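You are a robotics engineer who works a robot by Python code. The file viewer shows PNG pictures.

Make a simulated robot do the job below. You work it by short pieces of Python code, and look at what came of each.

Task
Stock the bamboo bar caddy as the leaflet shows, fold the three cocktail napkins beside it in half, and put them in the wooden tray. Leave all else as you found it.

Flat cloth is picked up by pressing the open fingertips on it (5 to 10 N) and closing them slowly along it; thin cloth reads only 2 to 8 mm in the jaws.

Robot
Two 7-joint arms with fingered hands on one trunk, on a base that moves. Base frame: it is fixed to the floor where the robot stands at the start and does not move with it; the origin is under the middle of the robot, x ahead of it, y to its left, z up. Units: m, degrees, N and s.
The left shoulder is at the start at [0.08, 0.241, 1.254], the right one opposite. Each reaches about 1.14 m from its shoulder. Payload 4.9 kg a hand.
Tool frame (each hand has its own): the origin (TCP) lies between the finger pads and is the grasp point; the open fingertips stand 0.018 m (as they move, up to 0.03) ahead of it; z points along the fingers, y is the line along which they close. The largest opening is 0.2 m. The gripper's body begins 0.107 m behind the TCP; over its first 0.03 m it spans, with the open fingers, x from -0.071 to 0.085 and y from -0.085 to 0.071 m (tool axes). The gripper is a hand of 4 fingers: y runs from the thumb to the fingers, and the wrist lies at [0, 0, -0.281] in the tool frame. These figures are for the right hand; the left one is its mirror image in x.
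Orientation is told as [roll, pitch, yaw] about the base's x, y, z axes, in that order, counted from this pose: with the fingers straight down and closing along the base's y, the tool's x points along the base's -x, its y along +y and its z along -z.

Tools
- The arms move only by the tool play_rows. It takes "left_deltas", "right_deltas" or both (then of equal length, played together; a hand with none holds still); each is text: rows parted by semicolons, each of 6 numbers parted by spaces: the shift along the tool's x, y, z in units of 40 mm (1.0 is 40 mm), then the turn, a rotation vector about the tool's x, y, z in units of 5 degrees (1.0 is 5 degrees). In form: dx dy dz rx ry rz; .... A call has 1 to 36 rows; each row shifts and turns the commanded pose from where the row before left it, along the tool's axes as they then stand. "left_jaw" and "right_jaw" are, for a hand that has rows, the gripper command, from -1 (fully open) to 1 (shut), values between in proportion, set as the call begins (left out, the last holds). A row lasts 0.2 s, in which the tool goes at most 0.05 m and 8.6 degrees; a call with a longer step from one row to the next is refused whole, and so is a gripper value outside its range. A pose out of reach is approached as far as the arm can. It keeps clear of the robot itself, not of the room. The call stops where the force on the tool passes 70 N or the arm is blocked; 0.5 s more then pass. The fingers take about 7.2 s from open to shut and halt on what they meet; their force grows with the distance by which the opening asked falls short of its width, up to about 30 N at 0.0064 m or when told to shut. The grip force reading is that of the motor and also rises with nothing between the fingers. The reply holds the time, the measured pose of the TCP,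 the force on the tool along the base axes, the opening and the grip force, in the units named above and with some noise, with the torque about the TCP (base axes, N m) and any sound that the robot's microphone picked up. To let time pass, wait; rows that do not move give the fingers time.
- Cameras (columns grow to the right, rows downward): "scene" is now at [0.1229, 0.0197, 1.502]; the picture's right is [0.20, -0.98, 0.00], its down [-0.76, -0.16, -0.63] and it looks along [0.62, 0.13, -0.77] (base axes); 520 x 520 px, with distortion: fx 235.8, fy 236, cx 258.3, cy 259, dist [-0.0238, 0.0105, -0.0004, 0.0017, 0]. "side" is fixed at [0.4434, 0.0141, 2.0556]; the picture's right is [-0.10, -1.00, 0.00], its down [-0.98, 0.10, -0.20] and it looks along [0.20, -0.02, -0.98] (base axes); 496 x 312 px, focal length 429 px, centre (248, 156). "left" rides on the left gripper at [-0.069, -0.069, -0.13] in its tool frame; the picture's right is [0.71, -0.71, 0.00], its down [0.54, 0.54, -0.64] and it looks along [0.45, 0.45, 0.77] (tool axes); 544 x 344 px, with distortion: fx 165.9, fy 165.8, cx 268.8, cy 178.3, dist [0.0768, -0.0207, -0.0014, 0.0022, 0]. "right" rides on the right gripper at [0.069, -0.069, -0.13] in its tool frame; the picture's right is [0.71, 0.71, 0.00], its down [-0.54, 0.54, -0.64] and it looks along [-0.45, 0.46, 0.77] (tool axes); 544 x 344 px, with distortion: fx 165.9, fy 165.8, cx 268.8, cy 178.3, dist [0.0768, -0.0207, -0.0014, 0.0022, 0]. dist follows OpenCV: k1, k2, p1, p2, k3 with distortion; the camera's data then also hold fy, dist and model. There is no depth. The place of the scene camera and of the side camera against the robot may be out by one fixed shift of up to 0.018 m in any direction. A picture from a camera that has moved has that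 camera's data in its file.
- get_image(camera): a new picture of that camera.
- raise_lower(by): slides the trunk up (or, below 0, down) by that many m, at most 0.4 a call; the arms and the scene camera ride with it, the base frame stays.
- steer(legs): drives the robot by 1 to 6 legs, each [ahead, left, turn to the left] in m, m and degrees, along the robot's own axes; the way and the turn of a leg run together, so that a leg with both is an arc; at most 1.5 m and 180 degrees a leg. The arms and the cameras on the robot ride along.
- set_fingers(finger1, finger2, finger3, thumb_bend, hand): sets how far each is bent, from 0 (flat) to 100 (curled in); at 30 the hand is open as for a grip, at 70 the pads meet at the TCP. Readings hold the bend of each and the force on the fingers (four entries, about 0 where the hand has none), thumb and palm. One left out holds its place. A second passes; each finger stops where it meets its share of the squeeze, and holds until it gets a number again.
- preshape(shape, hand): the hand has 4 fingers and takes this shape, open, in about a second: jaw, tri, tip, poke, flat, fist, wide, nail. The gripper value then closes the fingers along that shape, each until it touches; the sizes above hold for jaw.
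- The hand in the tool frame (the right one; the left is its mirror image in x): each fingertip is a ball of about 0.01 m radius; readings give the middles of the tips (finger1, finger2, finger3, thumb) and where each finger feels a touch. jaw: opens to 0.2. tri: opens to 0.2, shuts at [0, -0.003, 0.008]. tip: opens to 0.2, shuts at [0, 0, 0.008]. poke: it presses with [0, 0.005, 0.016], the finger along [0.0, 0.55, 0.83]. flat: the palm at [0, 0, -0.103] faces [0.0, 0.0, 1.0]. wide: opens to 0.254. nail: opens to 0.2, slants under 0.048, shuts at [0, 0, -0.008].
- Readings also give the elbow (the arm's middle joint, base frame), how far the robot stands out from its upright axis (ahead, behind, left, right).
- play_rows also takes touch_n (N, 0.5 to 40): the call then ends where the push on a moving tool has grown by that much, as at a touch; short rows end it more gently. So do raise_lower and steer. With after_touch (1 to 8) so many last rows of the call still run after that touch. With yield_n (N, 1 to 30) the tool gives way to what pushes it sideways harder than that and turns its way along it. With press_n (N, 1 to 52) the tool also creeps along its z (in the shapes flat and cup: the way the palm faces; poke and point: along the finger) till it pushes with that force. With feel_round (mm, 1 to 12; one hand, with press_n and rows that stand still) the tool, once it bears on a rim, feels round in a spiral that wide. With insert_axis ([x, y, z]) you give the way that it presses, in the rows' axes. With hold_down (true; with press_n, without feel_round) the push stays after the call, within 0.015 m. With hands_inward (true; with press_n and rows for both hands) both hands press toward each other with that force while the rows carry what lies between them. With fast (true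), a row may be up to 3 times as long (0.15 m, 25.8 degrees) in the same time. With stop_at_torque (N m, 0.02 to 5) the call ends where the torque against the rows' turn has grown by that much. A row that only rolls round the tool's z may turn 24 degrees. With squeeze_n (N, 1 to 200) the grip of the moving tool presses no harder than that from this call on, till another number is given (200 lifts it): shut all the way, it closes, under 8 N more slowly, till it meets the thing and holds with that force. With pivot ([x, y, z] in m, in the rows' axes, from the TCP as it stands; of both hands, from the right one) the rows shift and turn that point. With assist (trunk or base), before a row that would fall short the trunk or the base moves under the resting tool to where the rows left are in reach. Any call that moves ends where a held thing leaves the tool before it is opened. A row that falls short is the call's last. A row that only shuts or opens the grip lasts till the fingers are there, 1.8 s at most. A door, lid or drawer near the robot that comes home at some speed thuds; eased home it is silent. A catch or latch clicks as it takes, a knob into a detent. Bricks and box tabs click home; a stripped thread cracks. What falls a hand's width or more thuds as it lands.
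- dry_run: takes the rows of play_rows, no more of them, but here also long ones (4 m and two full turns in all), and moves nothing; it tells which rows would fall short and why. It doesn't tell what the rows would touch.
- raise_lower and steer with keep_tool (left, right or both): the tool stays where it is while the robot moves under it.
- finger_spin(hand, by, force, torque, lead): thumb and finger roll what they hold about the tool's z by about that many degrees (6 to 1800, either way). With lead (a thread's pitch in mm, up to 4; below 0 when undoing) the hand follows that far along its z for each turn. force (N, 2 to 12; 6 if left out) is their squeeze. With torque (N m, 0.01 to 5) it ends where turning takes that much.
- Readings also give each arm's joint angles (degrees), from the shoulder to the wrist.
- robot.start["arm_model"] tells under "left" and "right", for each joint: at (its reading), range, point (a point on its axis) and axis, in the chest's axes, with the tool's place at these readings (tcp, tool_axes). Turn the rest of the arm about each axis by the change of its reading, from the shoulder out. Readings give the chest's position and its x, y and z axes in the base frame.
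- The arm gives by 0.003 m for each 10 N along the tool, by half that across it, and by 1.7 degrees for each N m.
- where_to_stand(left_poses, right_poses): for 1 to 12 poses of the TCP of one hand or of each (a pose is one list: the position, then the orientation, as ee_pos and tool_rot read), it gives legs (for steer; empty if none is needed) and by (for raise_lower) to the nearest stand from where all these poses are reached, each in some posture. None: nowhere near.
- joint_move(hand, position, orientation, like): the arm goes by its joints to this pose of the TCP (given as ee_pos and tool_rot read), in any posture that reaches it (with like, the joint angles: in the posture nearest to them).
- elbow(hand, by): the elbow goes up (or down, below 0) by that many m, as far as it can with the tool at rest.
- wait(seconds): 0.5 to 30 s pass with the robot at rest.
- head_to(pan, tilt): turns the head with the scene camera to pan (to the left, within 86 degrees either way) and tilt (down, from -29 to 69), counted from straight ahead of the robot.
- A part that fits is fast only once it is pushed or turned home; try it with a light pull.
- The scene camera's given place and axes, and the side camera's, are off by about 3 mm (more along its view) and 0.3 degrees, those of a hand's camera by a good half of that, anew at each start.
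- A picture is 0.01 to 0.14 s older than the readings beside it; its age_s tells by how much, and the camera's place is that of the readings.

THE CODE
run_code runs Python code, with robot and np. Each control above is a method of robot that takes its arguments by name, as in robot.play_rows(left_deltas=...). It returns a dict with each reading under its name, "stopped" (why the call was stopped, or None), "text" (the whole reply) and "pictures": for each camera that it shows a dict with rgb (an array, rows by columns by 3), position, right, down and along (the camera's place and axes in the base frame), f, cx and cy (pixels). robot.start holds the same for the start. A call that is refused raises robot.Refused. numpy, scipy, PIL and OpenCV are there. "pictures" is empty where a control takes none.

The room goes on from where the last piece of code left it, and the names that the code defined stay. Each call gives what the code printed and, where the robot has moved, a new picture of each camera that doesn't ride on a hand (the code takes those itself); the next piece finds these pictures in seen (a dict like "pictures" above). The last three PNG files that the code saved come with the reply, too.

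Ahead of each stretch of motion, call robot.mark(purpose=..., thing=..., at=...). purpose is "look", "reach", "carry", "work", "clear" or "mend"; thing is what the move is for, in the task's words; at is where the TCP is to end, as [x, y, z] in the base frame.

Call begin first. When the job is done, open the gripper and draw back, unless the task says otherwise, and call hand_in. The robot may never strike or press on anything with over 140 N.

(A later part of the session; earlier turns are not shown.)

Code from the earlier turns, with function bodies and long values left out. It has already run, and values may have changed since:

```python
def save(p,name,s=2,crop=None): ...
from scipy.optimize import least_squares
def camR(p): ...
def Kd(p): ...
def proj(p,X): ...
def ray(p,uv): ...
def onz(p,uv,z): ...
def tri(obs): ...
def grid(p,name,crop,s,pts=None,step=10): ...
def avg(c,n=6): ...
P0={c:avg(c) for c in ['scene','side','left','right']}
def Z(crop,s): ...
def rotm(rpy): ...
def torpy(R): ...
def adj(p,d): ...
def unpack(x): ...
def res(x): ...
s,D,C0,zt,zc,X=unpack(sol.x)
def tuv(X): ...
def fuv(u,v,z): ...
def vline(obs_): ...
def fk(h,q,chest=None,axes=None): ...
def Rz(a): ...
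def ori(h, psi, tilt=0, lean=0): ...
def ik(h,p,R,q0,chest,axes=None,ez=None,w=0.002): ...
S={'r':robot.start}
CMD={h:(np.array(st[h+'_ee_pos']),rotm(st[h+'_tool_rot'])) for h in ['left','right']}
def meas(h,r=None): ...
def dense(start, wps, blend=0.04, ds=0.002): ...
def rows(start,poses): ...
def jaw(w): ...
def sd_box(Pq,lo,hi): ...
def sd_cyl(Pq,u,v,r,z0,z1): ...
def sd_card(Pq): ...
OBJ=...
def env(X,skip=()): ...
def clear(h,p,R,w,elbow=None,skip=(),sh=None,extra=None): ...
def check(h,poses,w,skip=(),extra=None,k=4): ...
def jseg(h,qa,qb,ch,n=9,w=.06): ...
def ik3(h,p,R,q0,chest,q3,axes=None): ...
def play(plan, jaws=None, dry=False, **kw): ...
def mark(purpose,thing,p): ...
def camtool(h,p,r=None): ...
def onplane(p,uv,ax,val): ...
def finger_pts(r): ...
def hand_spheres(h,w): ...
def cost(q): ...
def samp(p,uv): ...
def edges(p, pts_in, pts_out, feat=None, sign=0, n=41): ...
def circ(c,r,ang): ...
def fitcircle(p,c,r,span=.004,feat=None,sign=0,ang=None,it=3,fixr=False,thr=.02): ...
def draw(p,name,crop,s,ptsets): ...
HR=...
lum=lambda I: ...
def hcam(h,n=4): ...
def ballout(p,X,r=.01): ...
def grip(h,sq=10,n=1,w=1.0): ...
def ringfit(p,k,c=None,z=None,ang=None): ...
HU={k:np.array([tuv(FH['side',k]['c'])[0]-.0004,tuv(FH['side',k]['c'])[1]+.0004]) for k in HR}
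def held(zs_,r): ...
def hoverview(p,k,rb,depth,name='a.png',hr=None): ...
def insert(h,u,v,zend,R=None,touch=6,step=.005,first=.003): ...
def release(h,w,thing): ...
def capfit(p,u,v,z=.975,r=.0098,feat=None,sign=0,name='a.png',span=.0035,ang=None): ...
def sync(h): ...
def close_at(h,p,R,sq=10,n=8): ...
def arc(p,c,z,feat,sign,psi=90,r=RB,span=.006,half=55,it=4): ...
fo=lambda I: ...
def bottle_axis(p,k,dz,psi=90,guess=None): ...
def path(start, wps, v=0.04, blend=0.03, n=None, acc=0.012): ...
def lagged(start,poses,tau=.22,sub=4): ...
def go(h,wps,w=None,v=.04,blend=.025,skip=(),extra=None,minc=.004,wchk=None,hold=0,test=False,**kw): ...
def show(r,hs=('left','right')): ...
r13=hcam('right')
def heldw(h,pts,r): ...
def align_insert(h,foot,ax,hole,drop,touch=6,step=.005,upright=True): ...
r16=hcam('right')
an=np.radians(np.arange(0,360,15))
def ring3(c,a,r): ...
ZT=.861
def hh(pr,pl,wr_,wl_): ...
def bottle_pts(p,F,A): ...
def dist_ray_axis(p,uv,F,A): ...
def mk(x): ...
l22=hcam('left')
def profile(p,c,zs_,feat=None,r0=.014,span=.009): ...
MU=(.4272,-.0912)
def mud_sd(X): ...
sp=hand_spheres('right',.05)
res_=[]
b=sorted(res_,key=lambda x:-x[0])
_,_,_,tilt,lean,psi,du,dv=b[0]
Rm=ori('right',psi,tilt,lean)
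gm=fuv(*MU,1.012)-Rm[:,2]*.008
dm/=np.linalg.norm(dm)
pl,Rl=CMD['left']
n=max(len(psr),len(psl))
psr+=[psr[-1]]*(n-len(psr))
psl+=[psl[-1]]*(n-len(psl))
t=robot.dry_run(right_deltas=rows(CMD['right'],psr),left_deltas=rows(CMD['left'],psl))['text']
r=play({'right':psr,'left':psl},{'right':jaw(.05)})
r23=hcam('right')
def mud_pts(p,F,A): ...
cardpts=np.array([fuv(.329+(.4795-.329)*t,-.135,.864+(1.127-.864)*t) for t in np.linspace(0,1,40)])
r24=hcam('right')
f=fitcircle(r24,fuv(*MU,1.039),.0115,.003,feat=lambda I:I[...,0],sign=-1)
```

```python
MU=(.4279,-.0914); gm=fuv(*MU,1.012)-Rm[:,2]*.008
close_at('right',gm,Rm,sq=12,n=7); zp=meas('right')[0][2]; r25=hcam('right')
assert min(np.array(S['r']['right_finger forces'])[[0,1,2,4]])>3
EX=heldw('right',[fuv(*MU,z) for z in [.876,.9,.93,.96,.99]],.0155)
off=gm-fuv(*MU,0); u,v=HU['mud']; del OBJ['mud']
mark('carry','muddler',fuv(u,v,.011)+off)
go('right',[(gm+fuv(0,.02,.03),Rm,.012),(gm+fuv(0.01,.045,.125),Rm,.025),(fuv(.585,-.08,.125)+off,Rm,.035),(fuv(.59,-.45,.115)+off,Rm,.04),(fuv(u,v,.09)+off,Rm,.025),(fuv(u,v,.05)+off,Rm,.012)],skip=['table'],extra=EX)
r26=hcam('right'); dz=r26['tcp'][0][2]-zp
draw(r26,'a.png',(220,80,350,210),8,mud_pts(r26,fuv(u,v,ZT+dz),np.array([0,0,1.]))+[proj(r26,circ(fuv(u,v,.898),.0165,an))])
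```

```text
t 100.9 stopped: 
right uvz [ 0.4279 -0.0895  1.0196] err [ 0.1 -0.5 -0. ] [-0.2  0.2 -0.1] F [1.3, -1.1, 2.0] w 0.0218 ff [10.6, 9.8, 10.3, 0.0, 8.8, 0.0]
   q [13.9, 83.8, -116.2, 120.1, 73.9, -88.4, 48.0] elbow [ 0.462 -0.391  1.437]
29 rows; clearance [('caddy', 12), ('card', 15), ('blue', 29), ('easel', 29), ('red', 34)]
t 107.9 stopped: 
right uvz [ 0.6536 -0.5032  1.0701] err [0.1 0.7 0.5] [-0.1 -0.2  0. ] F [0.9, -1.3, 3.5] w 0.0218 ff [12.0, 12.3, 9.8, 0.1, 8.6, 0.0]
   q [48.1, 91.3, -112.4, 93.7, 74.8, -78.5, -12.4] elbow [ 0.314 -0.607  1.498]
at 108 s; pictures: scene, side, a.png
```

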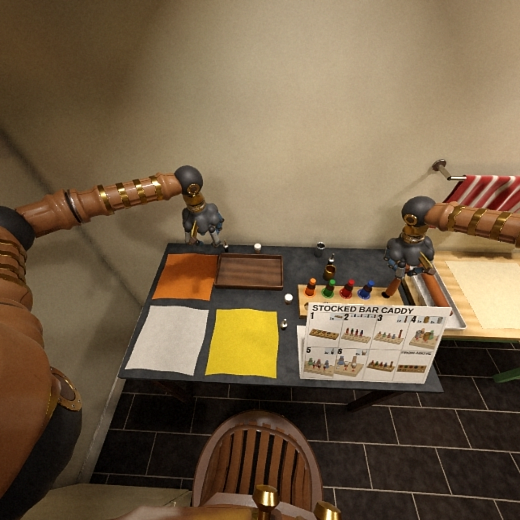

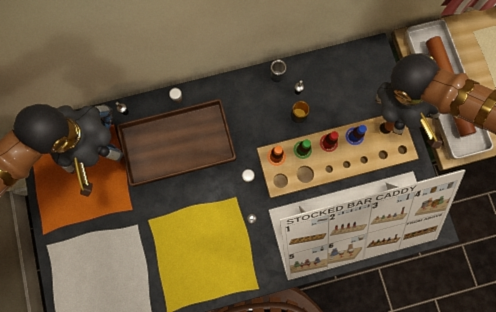

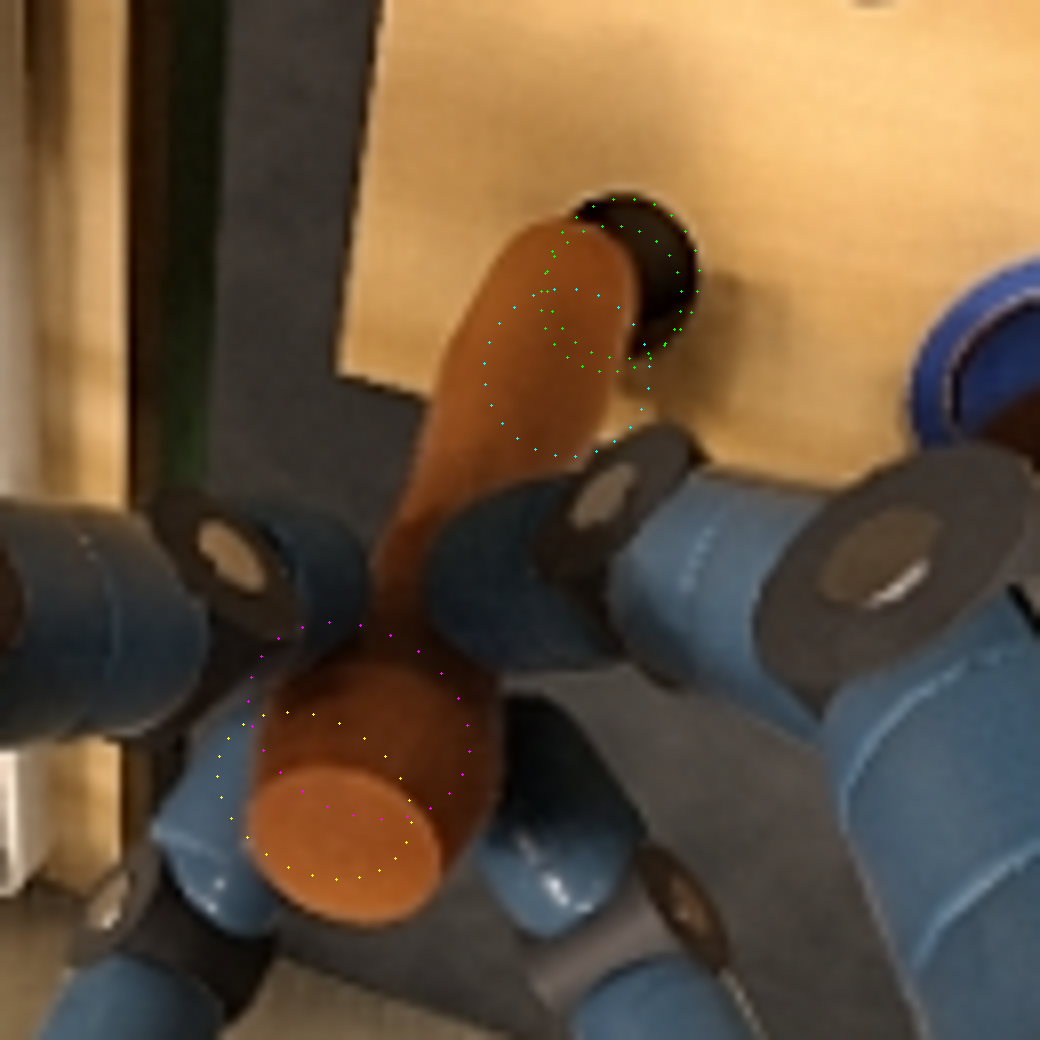

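```python
def sil_sd(p,uv,F,A,prof):
    ss=np.linspace(prof[0][0],prof[0][-1],180); rr=np.interp(ss,*prof); d=np.atleast_2d(ray(p,uv)); o=np.array(p['position'])
    C=F+ss[:,None]*A; t=((C-o)@A)[None,:]/(d@A)[:,None]; X=o+t[...,None]*d[:,None]
    return (np.linalg.norm(X-C[None],axis=2)-rr).min(1)
def ring_sd(p,uv,C,A,r):
    d=np.atleast_2d(ray(p,uv)); o=np.array(p['position']); t=((C-o)@A)/(d@A); return np.linalg.norm(o+t[:,None]*d-C,axis=1)-r
def pt_sd(X,F,A,prof):
    s=(X-F)@A; return np.linalg.norm(X-F-s[:,None]*A,axis=1)-np.interp(s,*prof)
MP=([0,.02,.044,.064,.084,.104,.124,.134,.144,.163,.179],[.0148,.0151,.0153,.0141,.0122,.0107,.0103,.0106,.0117,.0142,.0113])
z8=Z((220,80),8); z8b=Z((220,90),8)
ref=np.array([z8b(*q) for q in [(545,190),(510,230),(480,285),(440,360),(400,425),(580,155),(620,146),(660,165),(686,210),(678,265),(500,540),(480,600),(345,505)]])
print((sil_sd(r24,ref,fuv(*MU,ZT),np.array([0,0,1.]),MP)*1e3).round(1))
sil=np.array([z8(*q) for q in [(505,245),(480,292),(453,343),(434,395),(415,465),(400,510),(535,221),(565,216),(600,227),(625,255),(636,295),(625,350),(614,385),(604,430)]])
c0=onz(r26,z8(346,845),1.04+dz+.004); ft=fitcircle(r26,c0,.0113,.003,feat=lambda I:I[...,0],sign=-1)
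pp,RR=r26['tcp']; TW=pp+r26['tips']@RR.T
def mk(x):
    A=fuv(x[3],x[4],1); return fuv(u+x[0],v+x[1],ZT+dz+x[2]),A/np.linalg.norm(A)
def f(x):
    F,A=mk(x); d=pt_sd(TW,F,A,MP)
    return np.r_[sil_sd(r26,sil,F,A,MP)/.0005,ring_sd(r26,ft['px'],F+A*.179,A,.0113)/.0008,(d-d.mean())/.0005]
so=least_squares(f,np.zeros(5),loss='soft_l1'); foot,ax=mk(so.x); print(tuv(foot),np.degrees(so.x[3:]),so.x[2],f(so.x)[:14].round(1),f(so.x)[-4:],pt_sd(TW,foot,ax,MP))
for z in [.896,.898]:
  fh=fitcircle(r26,fuv(u,v,z),.0167,.003,feat=lum,sign=1,ang=np.arange(40,205,5),fixr=True); print('hole',tuv(fh['c']),fh['n'])
  for k in ['s1','s2','p3']:
    fk_=fitcircle(r26,fuv(*HU[k],z),HR[k],.003,feat=lum,sign=1); print(k,HU[k],tuv(fk_['c']),fk_['r'])
draw(r26,'a.png',(220,80,350,210),8,mud_pts(r26,foot,ax)+[fh['px'],ft['px']])
Pq={c:avg(c) for c in ['scene','side']}
q=dict(Pq['scene']); q['position']=q['position']+(C0['scene']['position']-P0['scene']['position'])
for k in ['right','down','along']: q[k]=C0['scene'][k]
draw(q,'b.png',(365,260,425,310),16,mud_pts(q,foot,ax)[:2]+[proj(q,circ(fuv(u,v,.897),.0165,an))])
```

```text
[-0.2  0.2 -0.7 -0.2  0.2  0.5  1.2  1.4  1.9  2.2 -0.1  0.  -0.9]
[ 0.6529 -0.5162  0.9141] [1.1175 4.7217] 0.0025939747144894604 [ 0.9  0.1  0.2  0.4  0.1  0.   0.6  0.  -0.4 -0.7  0.7  1.2  0.5  2.8] [-1.1867 -0.8292  0.6055  1.4104] [0.0063 0.0064 0.0072 0.0076]
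hole [ 0.6541 -0.5068  0.896 ] 33
s1 [ 0.5837 -0.4763] [ 0.5834 -0.4766  0.896 ] 0.013152458558181748
s2 [ 0.5835 -0.5322] [ 0.583  -0.5331  0.896 ] 0.013083113397486966
p3 [ 0.5837 -0.4212] [ 0.5838 -0.4209  0.896 ] 0.010717218346975943
hole [ 0.6535 -0.5068  0.898 ] 33
s1 [ 0.5837 -0.4763] [ 0.5832 -0.4766  0.898 ] 0.013065349413220165
s2 [ 0.5835 -0.5322] [ 0.5829 -0.5328  0.898 ] 0.012996389947638794
p3 [ 0.5837 -0.4212] [ 0.5836 -0.4213  0.898 ] 0.010646209336132159
at 108 s; pictures: a.png, b.png
```

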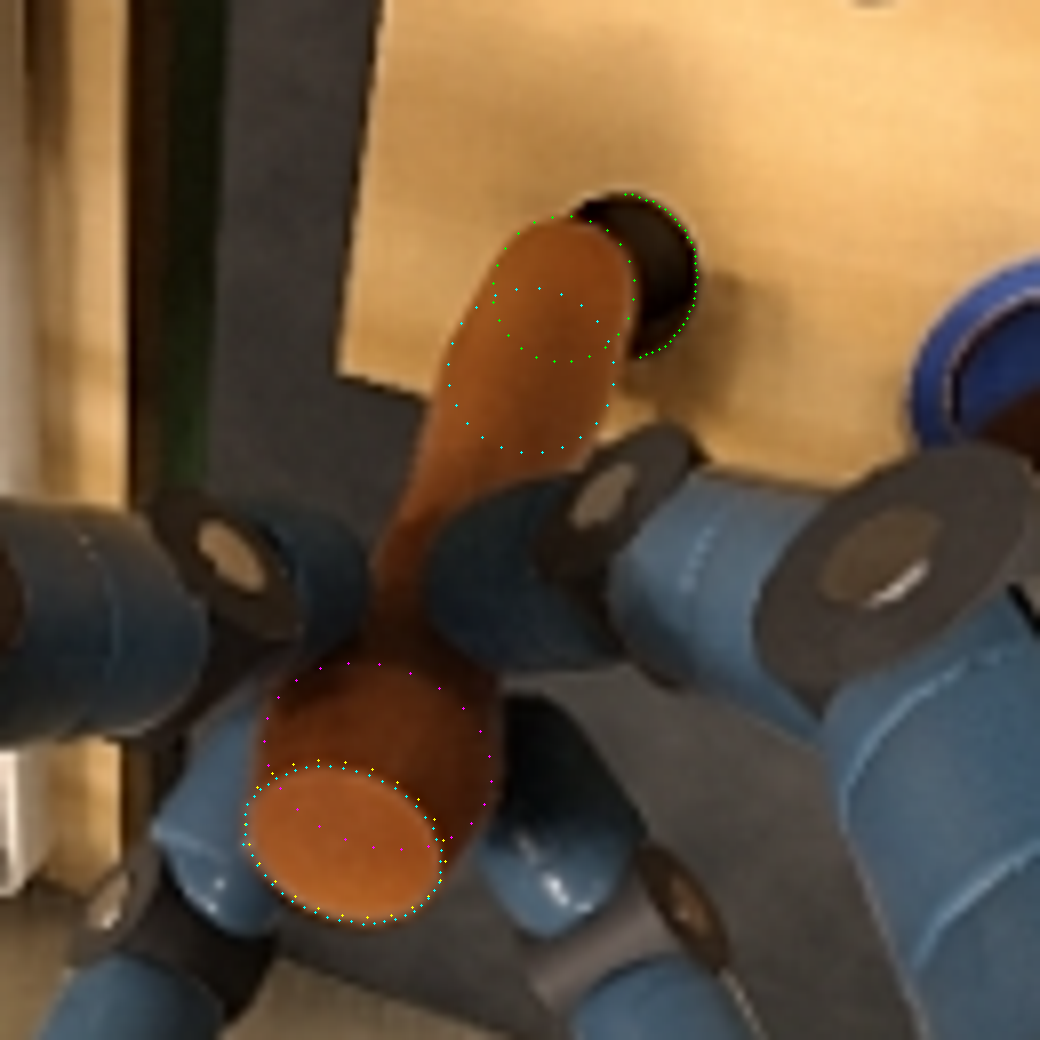

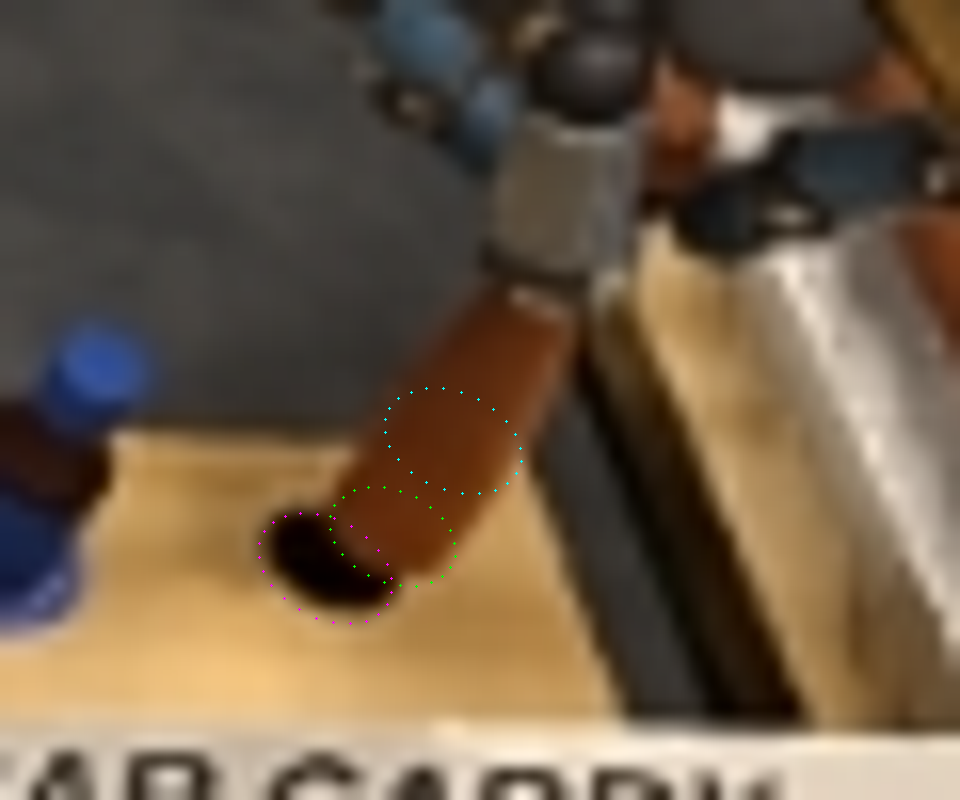

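```python
r=align_insert('right',foot,ax,(.6537,-.5068),.05)
r27=hcam('right'); draw(r27,'a.png',(220,80,350,210),8,[proj(r27,circ(fuv(.6537,-.5068,.897),.0165,an))])
```

```text
t 111.4 stopped: stopped in row 13 (right hand): the force on the tool changed by as much as was asked; the
right uvz [ 0.6518 -0.5059  1.0251] err [0. 0. 0.] [0. 0. 0.] F [2.0, -0.3, 2.9] w 0.0218 ff [10.9, 11.2, 9.5, 0.1, 8.7, 0.0]
   q [50.1, 86.5, -112.8, 91.0, 73.6, -73.7, -15.6] elbow [ 0.3   -0.615  1.464]
went down 0.0455208338733446 foot z 0.8685731408411448
at 111 s; pictures: scene, side, a.png
```

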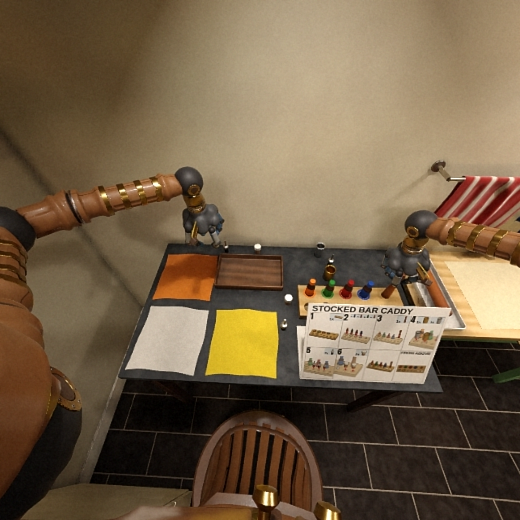

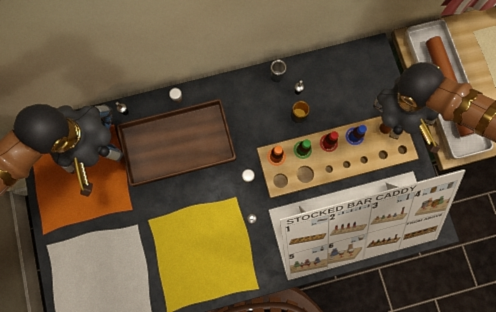

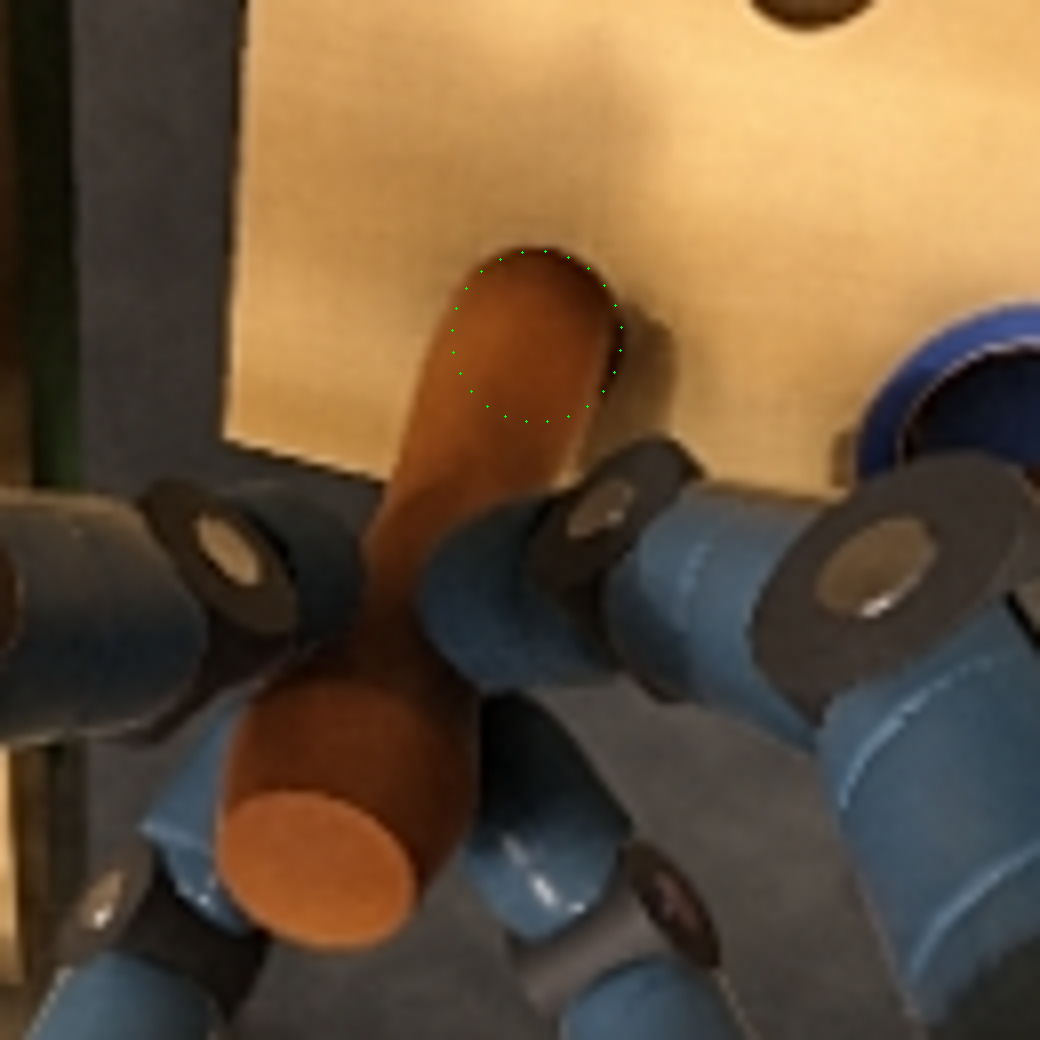

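```python
ZC=.8975
for k in ['red','orange','green','blue']:
    OBJ[k]=[*HU[k],.0172,.949]; OBJ[k+'_s']=[*HU[k],.0135,.957]; OBJ[k+'_c']=[*HU[k],.0105,.987]
OBJ['mud']=[.6537,-.5068,.016,1.051]
def colclear(h,p,R,w,skip,hmax=.12):
    sp=hand_spheres(h,w); X=p+sp[:,:3]@R.T; hs=np.arange(0,hmax+.001,.01)
    XX=(X[None]+hs[:,None,None]*np.array([0,0,1.])).reshape(-1,3); rr=np.tile(sp[:,3],len(hs))
    d={k:(v-rr).min() for k,v in env(XX,skip).items()}; k=min(d,key=d.get); return round(d[k]*1e3,1),k
def search(h,pick,zpick,wpick,skip,hole,zplace,wplace,tilts,leans,psis,dyaws,top=6,skip2=('caddy','table')):
    out=[]; cache={}
    for t in tilts:
        for l in (leans if t else [0]):
            for ps_ in psis:
                R=ori(h,ps_,t,l); c1=colclear(h,fuv(*pick,zpick)-R[:,2]*.008,R,wpick,list(skip)+['table'])
                if c1[0]<4: continue
                for dy in dyaws:
                    key=((ps_+dy)%360,t,(l+dy)%360 if t else 0)
                    if key not in cache:
                        R2=Rz(dy)@R; cache[key]=colclear(h,fuv(*hole,zplace)-R2[:,2]*.008,R2,wplace,list(skip)+list(skip2),.16)
                    c2=cache[key]
                    out.append((round(min(c1[0],c2[0],14)-t*.25-abs(dy)*.015,1),t,l,ps_,dy,c1,c2))
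    out.sort(key=lambda x:-x[0])
    for o in out[:top]: print(o)
    return out
dark=lambda I:I[...,0]-I[...,2]
print('brass',profile(r16,fuv(.7598,-.29,0),np.arange(.865,.93,.01),feat=dark,r0=.022,span=.006)[:,1:].T)
print('steel',profile(l22,fuv(.8915,-.2625,0),np.arange(.865,.93,.01),r0=.019,span=.007)[:,1:].T)
for z in [.928,.932]:
    f=fitcircle(r13,fuv(.8915,-.2625,z),.02,.003,feat=lum,sign=-1); print('steel rim',tuv(f['c']),f['r'])
o1=search('right',(.7598,-.29),.916,.068,['brass'],HU['brass'],.927,.058,[0,6,10],range(0,360,45),range(60,121,5),[0])
o2=search('right',(.8915,-.2625),.919,.062,['steel'],HU['steel'],.93,.054,[8,12,15],[150,180,210],range(120,241,15),[-60,-75,-90,-105])
```

```text
brass [[0.0199 0.0214 0.0211 0.0221 0.0229 0.0226 0.0229]
 [0.0199 0.0202 0.0209 0.0228 0.0249 0.0219 0.0239]
 [0.0199 0.0208 0.021  0.0225 0.0239 0.0223 0.0234]]
steel [[   nan 0.0192 0.0225 0.0197 0.0198 0.0197 0.0162]
 [0.0148 0.0157 0.0177 0.0192 0.0189 0.0183 0.0151]
 [   nan 0.0175 0.0201 0.0195 0.0194 0.019  0.0157]]
steel rim [ 0.8914 -0.2659  0.928 ] 0.02187004116340548
steel rim [ 0.8902 -0.2611  0.932 ] 0.021367589432647823
(np.float64(8.7), 6, 225, 70, 0, (np.float64(11.5), 'red_s'), (np.float64(10.2), 'green'))
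(np.float64(7.1), 0, 0, 70, 0, (np.float64(18.2), 'red_c'), (np.float64(7.1), 'orange_c'))
(np.float64(6.8), 6, 270, 70, 0, (np.float64(15.8), 'red_s'), (np.float64(8.3), 'green'))
(np.float64(6.7), 6, 315, 70, 0, (np.float64(20.4), 'red_c'), (np.float64(8.2), 'green'))
(np.float64(6.6), 6, 180, 70, 0, (np.float64(12.0), 'red_s'), (np.float64(8.1), 'orange_c'))
(np.float64(6.6), 10, 270, 75, 0, (np.float64(15.0), 'red_s'), (np.float64(9.1), 'red_c'))
(np.float64(-1.2), 15, 180, 195, -105, (np.float64(4.1), 'wall'), (np.float64(7.7), 'orange_c'))
(np.float64(-9.0), 15, 180, 195, -60, (np.float64(4.1), 'wall'), (np.float64(-4.3), 'orange'))
(np.float64(-13.6), 15, 180, 195, -90, (np.float64(4.1), 'wall'), (np.float64(-8.5), 'orange_c'))
(np.float64(-20.4), 15, 180, 195, -75, (np.float64(4.1), 'wall'), (np.float64(-15.5), 'orange_c'))
at 111 s; pictures: none, as the robot has not moved
```

```python
OBJ['steel']=[.8905,-.2622,.0212,.932]
o2=search('right',(.8905,-.2622),.921,.056,['steel'],HU['steel'],.932,.052,[12,15,18,21],[150,165,180,195],range(185,216,5),[-90,-100,-110,-120],top=10)
print()
for o in sorted(o2,key=lambda o:-min(o[5][0],o[6][0]))[:5]: print(o)
```

```text
(np.float64(1.4), 21, 195, 200, -120, (np.float64(8.4), 'p2s'), (np.float64(13.3), 'orange_c'))
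(np.float64(0.9), 21, 165, 205, -120, (np.float64(7.9), 'wall'), (np.float64(8.9), 'orange_c'))
(np.float64(0.8), 21, 150, 200, -120, (np.float64(7.8), 'wall'), (np.float64(8.8), 'green_c'))
(np.float64(0.5), 18, 180, 200, -120, (np.float64(6.8), 'wall'), (np.float64(15.6), 'orange_c'))
(np.float64(0.5), 21, 180, 205, -120, (np.float64(8.4), 'wall'), (np.float64(7.5), 'orange_c'))
(np.float64(0.0), 15, 165, 195, -110, (np.float64(5.4), 'p2s'), (np.float64(12.7), 'orange'))
(np.float64(0.0), 18, 165, 200, -120, (np.float64(6.3), 'wall'), (np.float64(12.9), 'green_c'))
(np.float64(-0.0), 21, 195, 205, -120, (np.float64(7.0), 'wall'), (np.float64(7.7), 'orange_c'))
(np.float64(-0.1), 15, 165, 195, -120, (np.float64(5.4), 'p2s'), (np.float64(11.5), 'orange'))
(np.float64(-0.1), 18, 150, 195, -110, (np.float64(6.1), 'p2s'), (np.float64(11.1), 'orange'))

(np.float64(1.4), 21, 195, 200, -120, (np.float64(8.4), 'p2s'), (np.float64(13.3), 'orange_c'))
(np.float64(0.9), 21, 165, 205, -120, (np.float64(7.9), 'wall'), (np.float64(8.9), 'orange_c'))
(np.float64(0.8), 21, 150, 200, -120, (np.float64(7.8), 'wall'), (np.float64(8.8), 'green_c'))
(np.float64(0.5), 21, 180, 205, -120, (np.float64(8.4), 'wall'), (np.float64(7.5), 'orange_c'))
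(np.float64(-0.0), 21, 195, 205, -120, (np.float64(7.0), 'wall'), (np.float64(7.7), 'orange_c'))
at 111 s; pictures: none, as the robot has not moved
```

```python
release('right',.06,'muddler')
p0,Rc=meas('right'); R70=ori('right',70); g=fuv(.7598,-.290,.916+.008)
mark('reach','brass jigger',g)
go('right',[(p0+fuv(0,.008,.075),Rc,.018),(fuv(.75,-.33,1.06),R70,.04),(g+[0,0,.075],R70,.025),(g,R70,.013)],jaw(.07),wchk=.066)
r28=hcam('right')
for z in [.926,.928,.93]:
    f=fitcircle(r28,fuv(.7598,-.29,z),.023,.003,feat=dark,sign=-1,ang=np.arange(170,350,5)); print(tuv(f['c']),f['r'],f['n'])
draw(r28,'a.png',(200,90,340,220),8,[f['px'],proj(r28,circ(fuv(.7598,-.29,ZT),.02,an)),proj(r28,circ(fuv(.7598,-.29,.928),.023,an))])
```

```text
released 0.0594 [0.1, 0.0, 0.0, 0.0, 0.0, 0.0] [1.9, -0.7, 1.6]
31 rows; clearance [('brass', 10), ('mud', 14), ('red_c', 18), ('red_s', 20), ('red', 21)]
t 119.5 stopped: 
right uvz [ 0.7601 -0.2897  0.9233] err [ 0.2  0.3 -0.7] [ 0.1 -0.1 -0.1] F [0.7, -1.2, 1.5] w 0.0696 ff [0.0, 0.1, 0.0, 0.0, 0.1, 0.1]
   q [26.3, 70.5, -101.9, 63.4, 77.0, -70.9, 97.0] elbow [ 0.404 -0.461  1.351]
[ 0.7599 -0.2915  0.926 ] 0.023080753058066946 34
[ 0.7604 -0.29    0.928 ] 0.022716981814706803 34
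[ 0.761  -0.2885  0.93  ] 0.02235285833905146 34
at 120 s; pictures: scene, side, a.png
```

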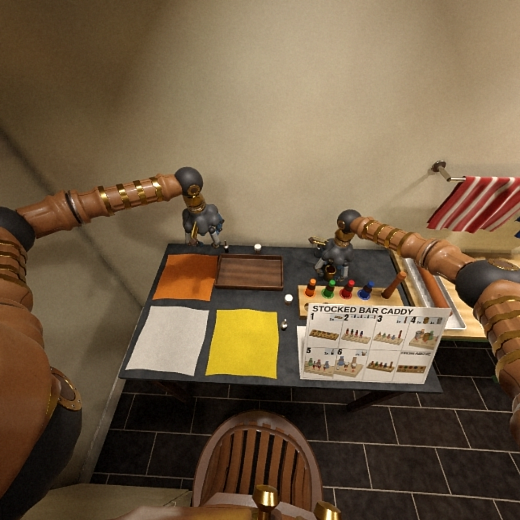

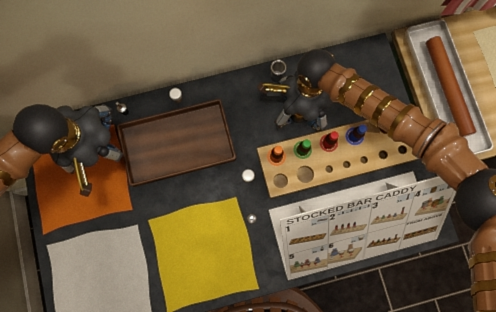

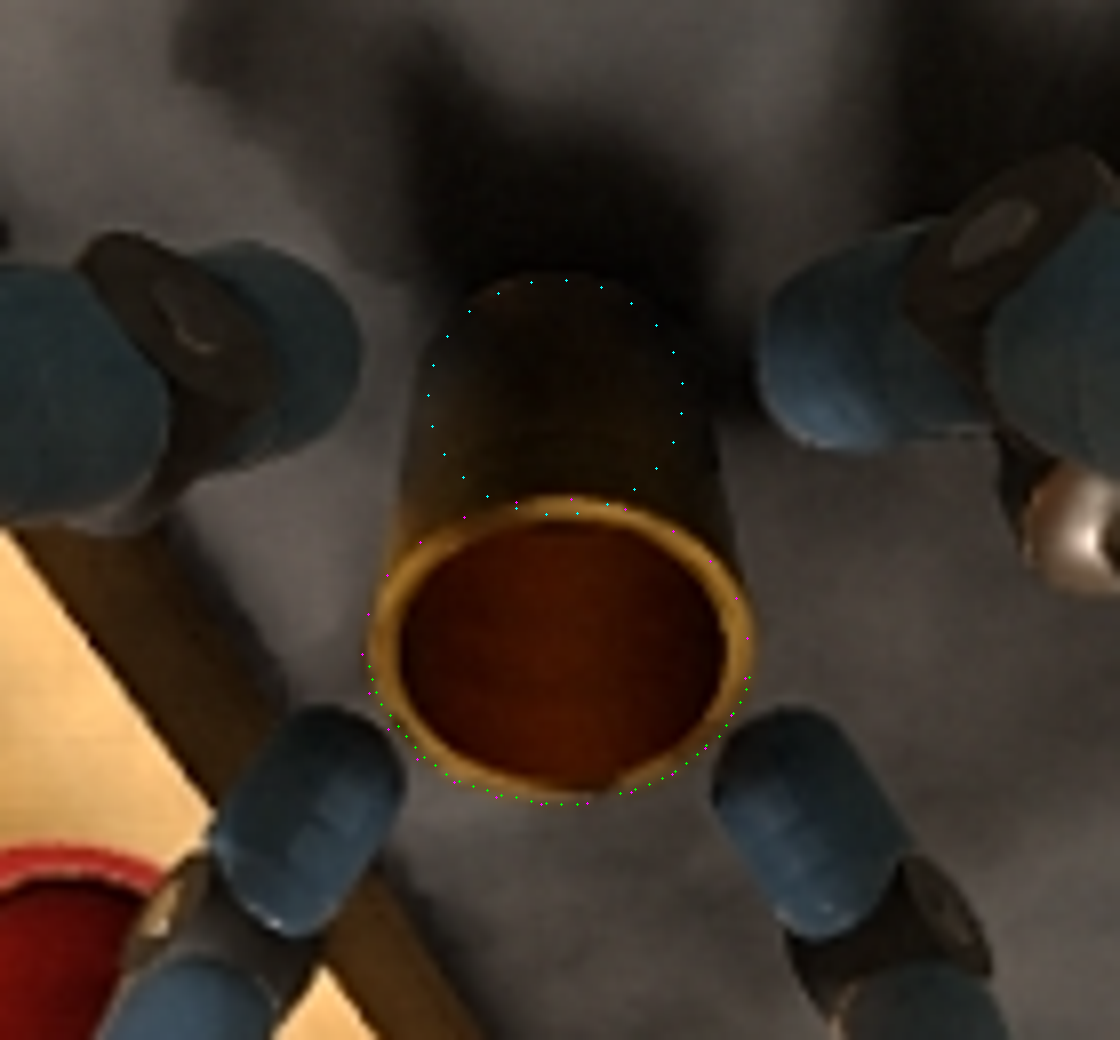

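```python
c0=(.7602,-.290); g=fuv(*c0,.924)
close_at('right',g,R70,sq=10,n=6); zp=meas('right')[0][2]
assert min(np.array(S['r']['right_finger forces'])[[0,1,2,4]])>3
EX=heldw('right',[fuv(*c0,z) for z in [.882,.905]],.023); EX=np.vstack([EX,heldw('right',[fuv(c0[0]+.016*np.cos(a),c0[1]+.016*np.sin(a),.866) for a in an[::2]],.005)])
u,v=HU['brass']; del OBJ['brass']
mark('carry','brass jigger',fuv(u,v,.935))
go('right',[(g+[0,0,.155],R70,.03),(fuv(u,v,1.079),R70,.03),(fuv(u,v,1.02),R70,.02),(fuv(u,v,.971),R70,.013)],skip=['table'],extra=EX)
r29=hcam('right'); dz=r29['tcp'][0][2]-zp
f=fitcircle(r29,fuv(u,v,.928+dz),.023,.003,feat=dark,sign=-1,ang=np.arange(170,350,5)); print('rim',tuv(f['c']),f['r'],f['n'])
draw(r29,'a.png',(200,80,340,220),8,[proj(r29,circ(fuv(u,v,ZC),.0236,an)),proj(r29,circ(fuv(u,v,ZT+dz),.0212,an)),proj(r29,circ(fuv(u,v,.928+dz),.023,an))])
```

```text
t 121.6 stopped: 
right uvz [ 0.7606 -0.2901  0.924 ] err [ 0.4 -0.   0. ] [ 0.1 -0.1 -0.1] F [0.4, -1.9, 1.7] w 0.0408 ff [10.4, 8.7, 9.5, 0.0, 7.9, 0.0]
   q [26.3, 70.5, -101.9, 63.4, 77.0, -71.0, 96.9] elbow [ 0.404 -0.461  1.351]
19 rows; clearance [('caddy', 8), ('green_c', 17), ('orange_c', 20), ('green_s', 23), ('green', 23)]
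t 126.0 stopped: 
right uvz [ 0.5855 -0.2539  0.9703] err [-1.4  0.5 -0.7] [-0.2  0.1  0.2] F [1.2, -0.9, 2.0] w 0.0408 ff [9.8, 8.7, 9.7, 0.1, 7.4, 0.1]
   q [43.4, 73.2, -109.2, 104.0, 68.0, -76.3, 122.1] elbow [ 0.328 -0.564  1.366]
rim [ 0.5855 -0.2534  0.9743] 0.022887083191722557 29
at 126 s; pictures: scene, side, a.png
```

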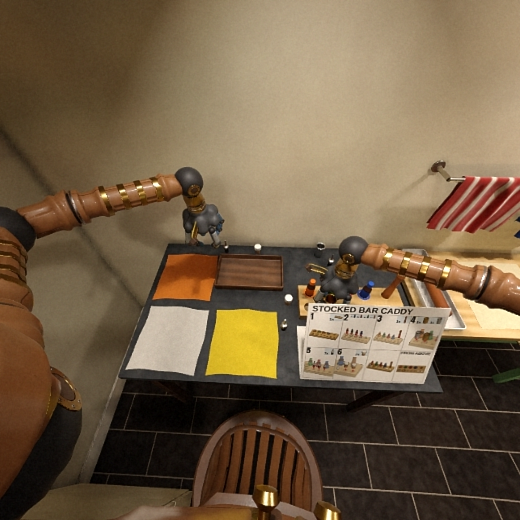

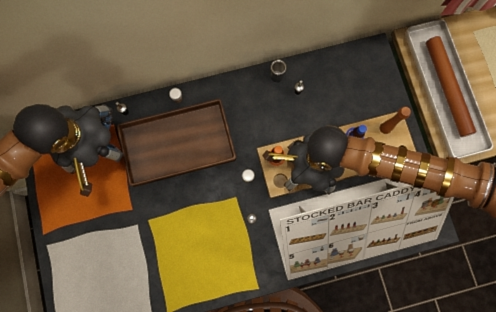

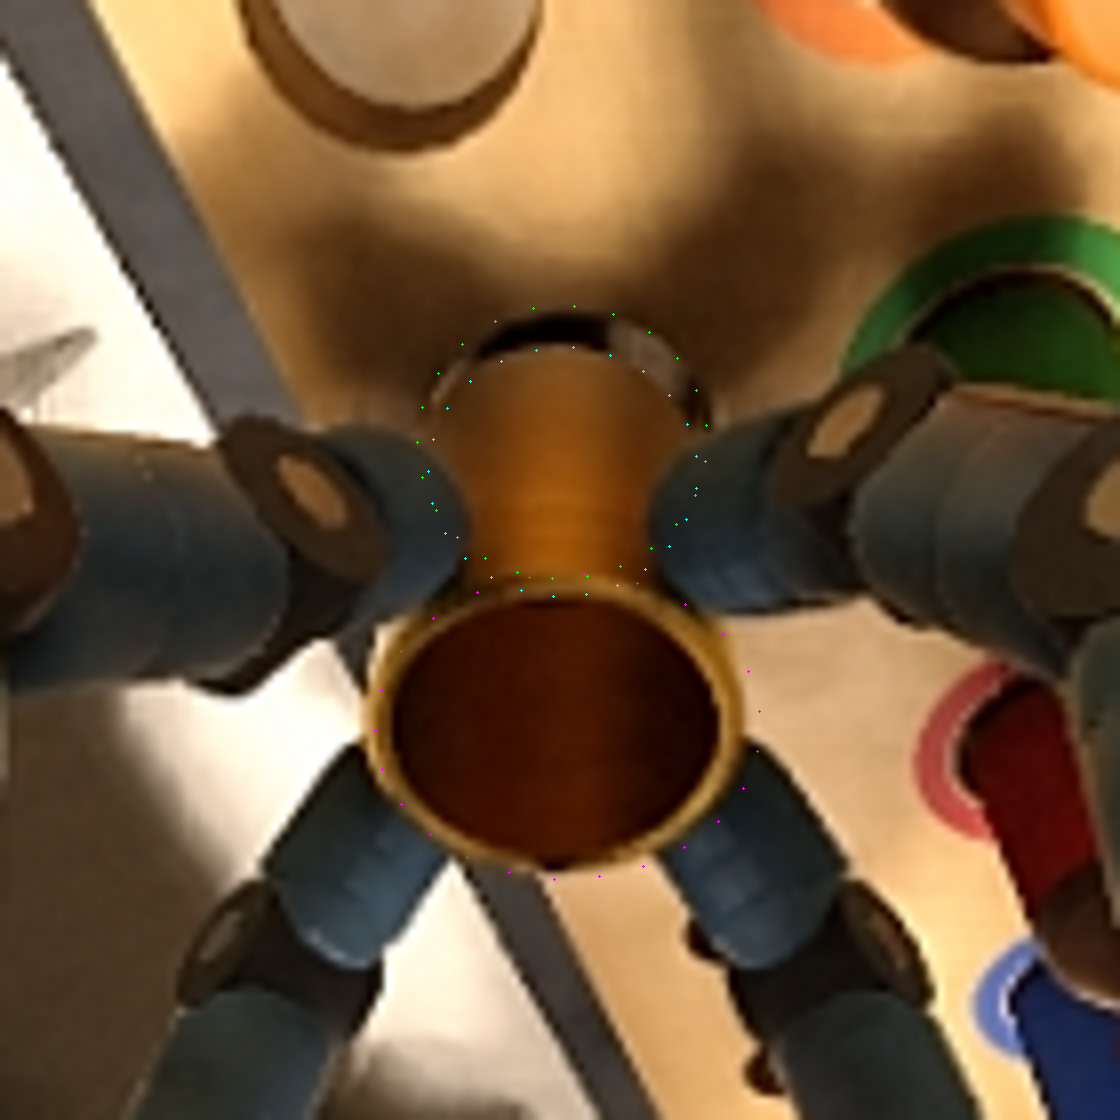

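```python
r=align_insert('right',fuv(.586,-.2541,ZT+dz),np.array([0,0,1.]),(.5873,-.2555),.043)
r30=hcam('right'); save(r30,'a.png',2.5)
f=fitcircle(r29,fuv(*HU['steel'],ZC),.02,.003,feat=lum,sign=1); print('steel hole',tuv(f['c']),f['r'],f['n'])
```

```text
t 128.8 stopped: stopped in row 11 (right hand): the force on the tool changed by as much as was asked; the
right uvz [ 0.5879 -0.2558  0.9356] err [0. 0. 0.] [0. 0. 0.] F [-0.2, -2.4, 2.4] w 0.0408 ff [10.0, 9.3, 10.4, 0.0, 7.8, 0.0]
   q [42.8, 71.0, -111.0, 100.7, 66.1, -74.1, 120.9] elbow [ 0.327 -0.556  1.347]
went down 0.034700000000000064 foot z 0.8725999999999999
steel hole [ 0.5876 -0.186   0.8975] 0.02022873074552319 48
at 129 s; pictures: scene, side, a.png
```

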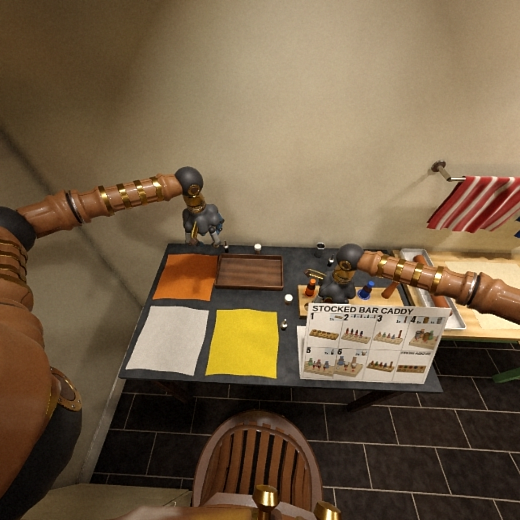

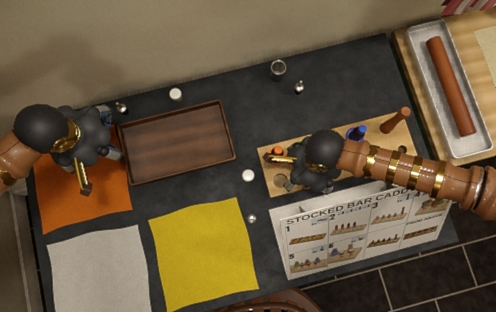

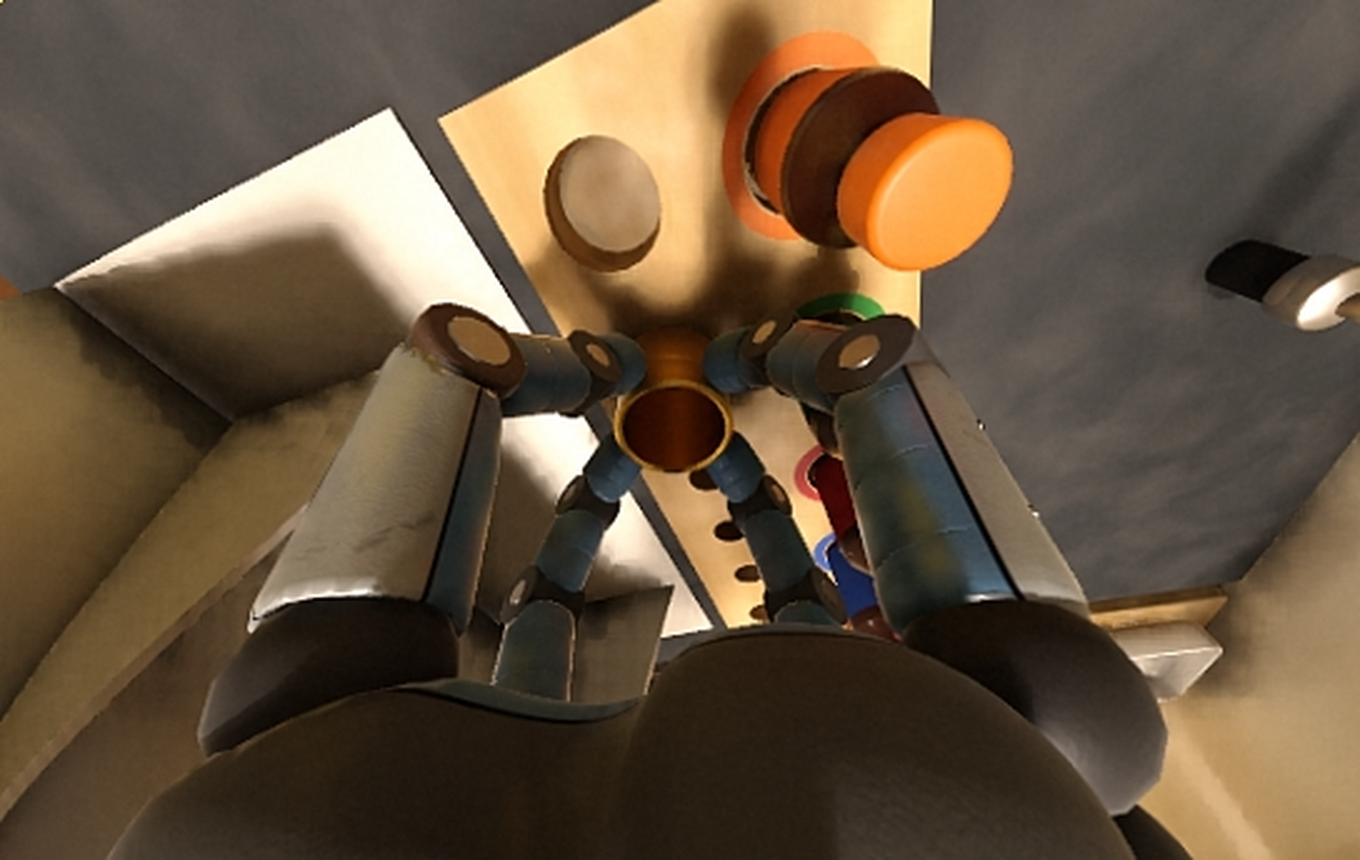

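```python
OBJ['brass']=[.5873,-.2555,.023,.94]
Rs=ori('right',198,19,180); SC=(.8905,-.2622); gs=fuv(*SC,.917)-Rs[:,2]*.008
print(colclear('right',gs,Rs,.057,['steel','table']),colclear('right',gs,Rs,.057,[k for k in env(gs[None]) if k!='steel']))
Rs2=Rz(-118)@Rs; print(colclear('right',fuv(*HU['steel'],.928)-Rs2[:,2]*.008,Rs2,.052,['steel']))
release('right',.057,'brass jigger')
p0,Rc=meas('right')
mark('reach','steel jigger',gs)
go('right',[(p0+[0,0,.11],Rc,.02),(fuv(.78,-.26,1.05),ori('right',165,14,180),.04),(gs+[0,0,.10],Rs,.025),(gs+[0,0,.05],Rs,.015)],wchk=.057)
r31=hcam('right')
for z in [.930,.932,.934]:
    f=fitcircle(r31,fuv(*SC,z),.021,.003,feat=lum,sign=-1); print(tuv(f['c']),f['r'],f['n'])
draw(r31,'a.png',(200,80,340,220),8,[f['px'],proj(r31,circ(fuv(*SC,ZT),.018,an)),proj(r31,circ(fuv(*SC,.932),.0205,an))])
```

```text
(np.float64(4.5), 'p2s') (np.float64(5.6), 'steel')
(np.float64(10.1), 'caddy')
released 0.057 [0.1, 0.0, 0.0, 0.0, 0.0, 0.0] [0.1, -2.0, 1.8]
31 rows; clearance [('brass', 5), ('orange_c', 8), ('green', 9), ('wall', 9), ('green_s', 12)]
t 136.7 stopped: 
right uvz [ 0.8875 -0.2619  0.9742] err [-0.4  0.2 -0.4] [ 0.  -0.2  0. ] F [0.4, 0.0, 2.2] w 0.0572 ff [0.0, 0.0, 0.0, 0.0, 0.1, 0.1]
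   q [19.3, 77.8, -108.6, 57.7, 76.4, -51.8, -25.1] elbow [ 0.44  -0.425  1.4  ]
[ 0.8919 -0.2627  0.93  ] 0.021277297362127103 37
[ 0.8899 -0.2631  0.932 ] 0.020966944576550163 37
[ 0.8879 -0.2636  0.934 ] 0.02065574980395712 37
at 137 s; pictures: scene, side, a.png
```

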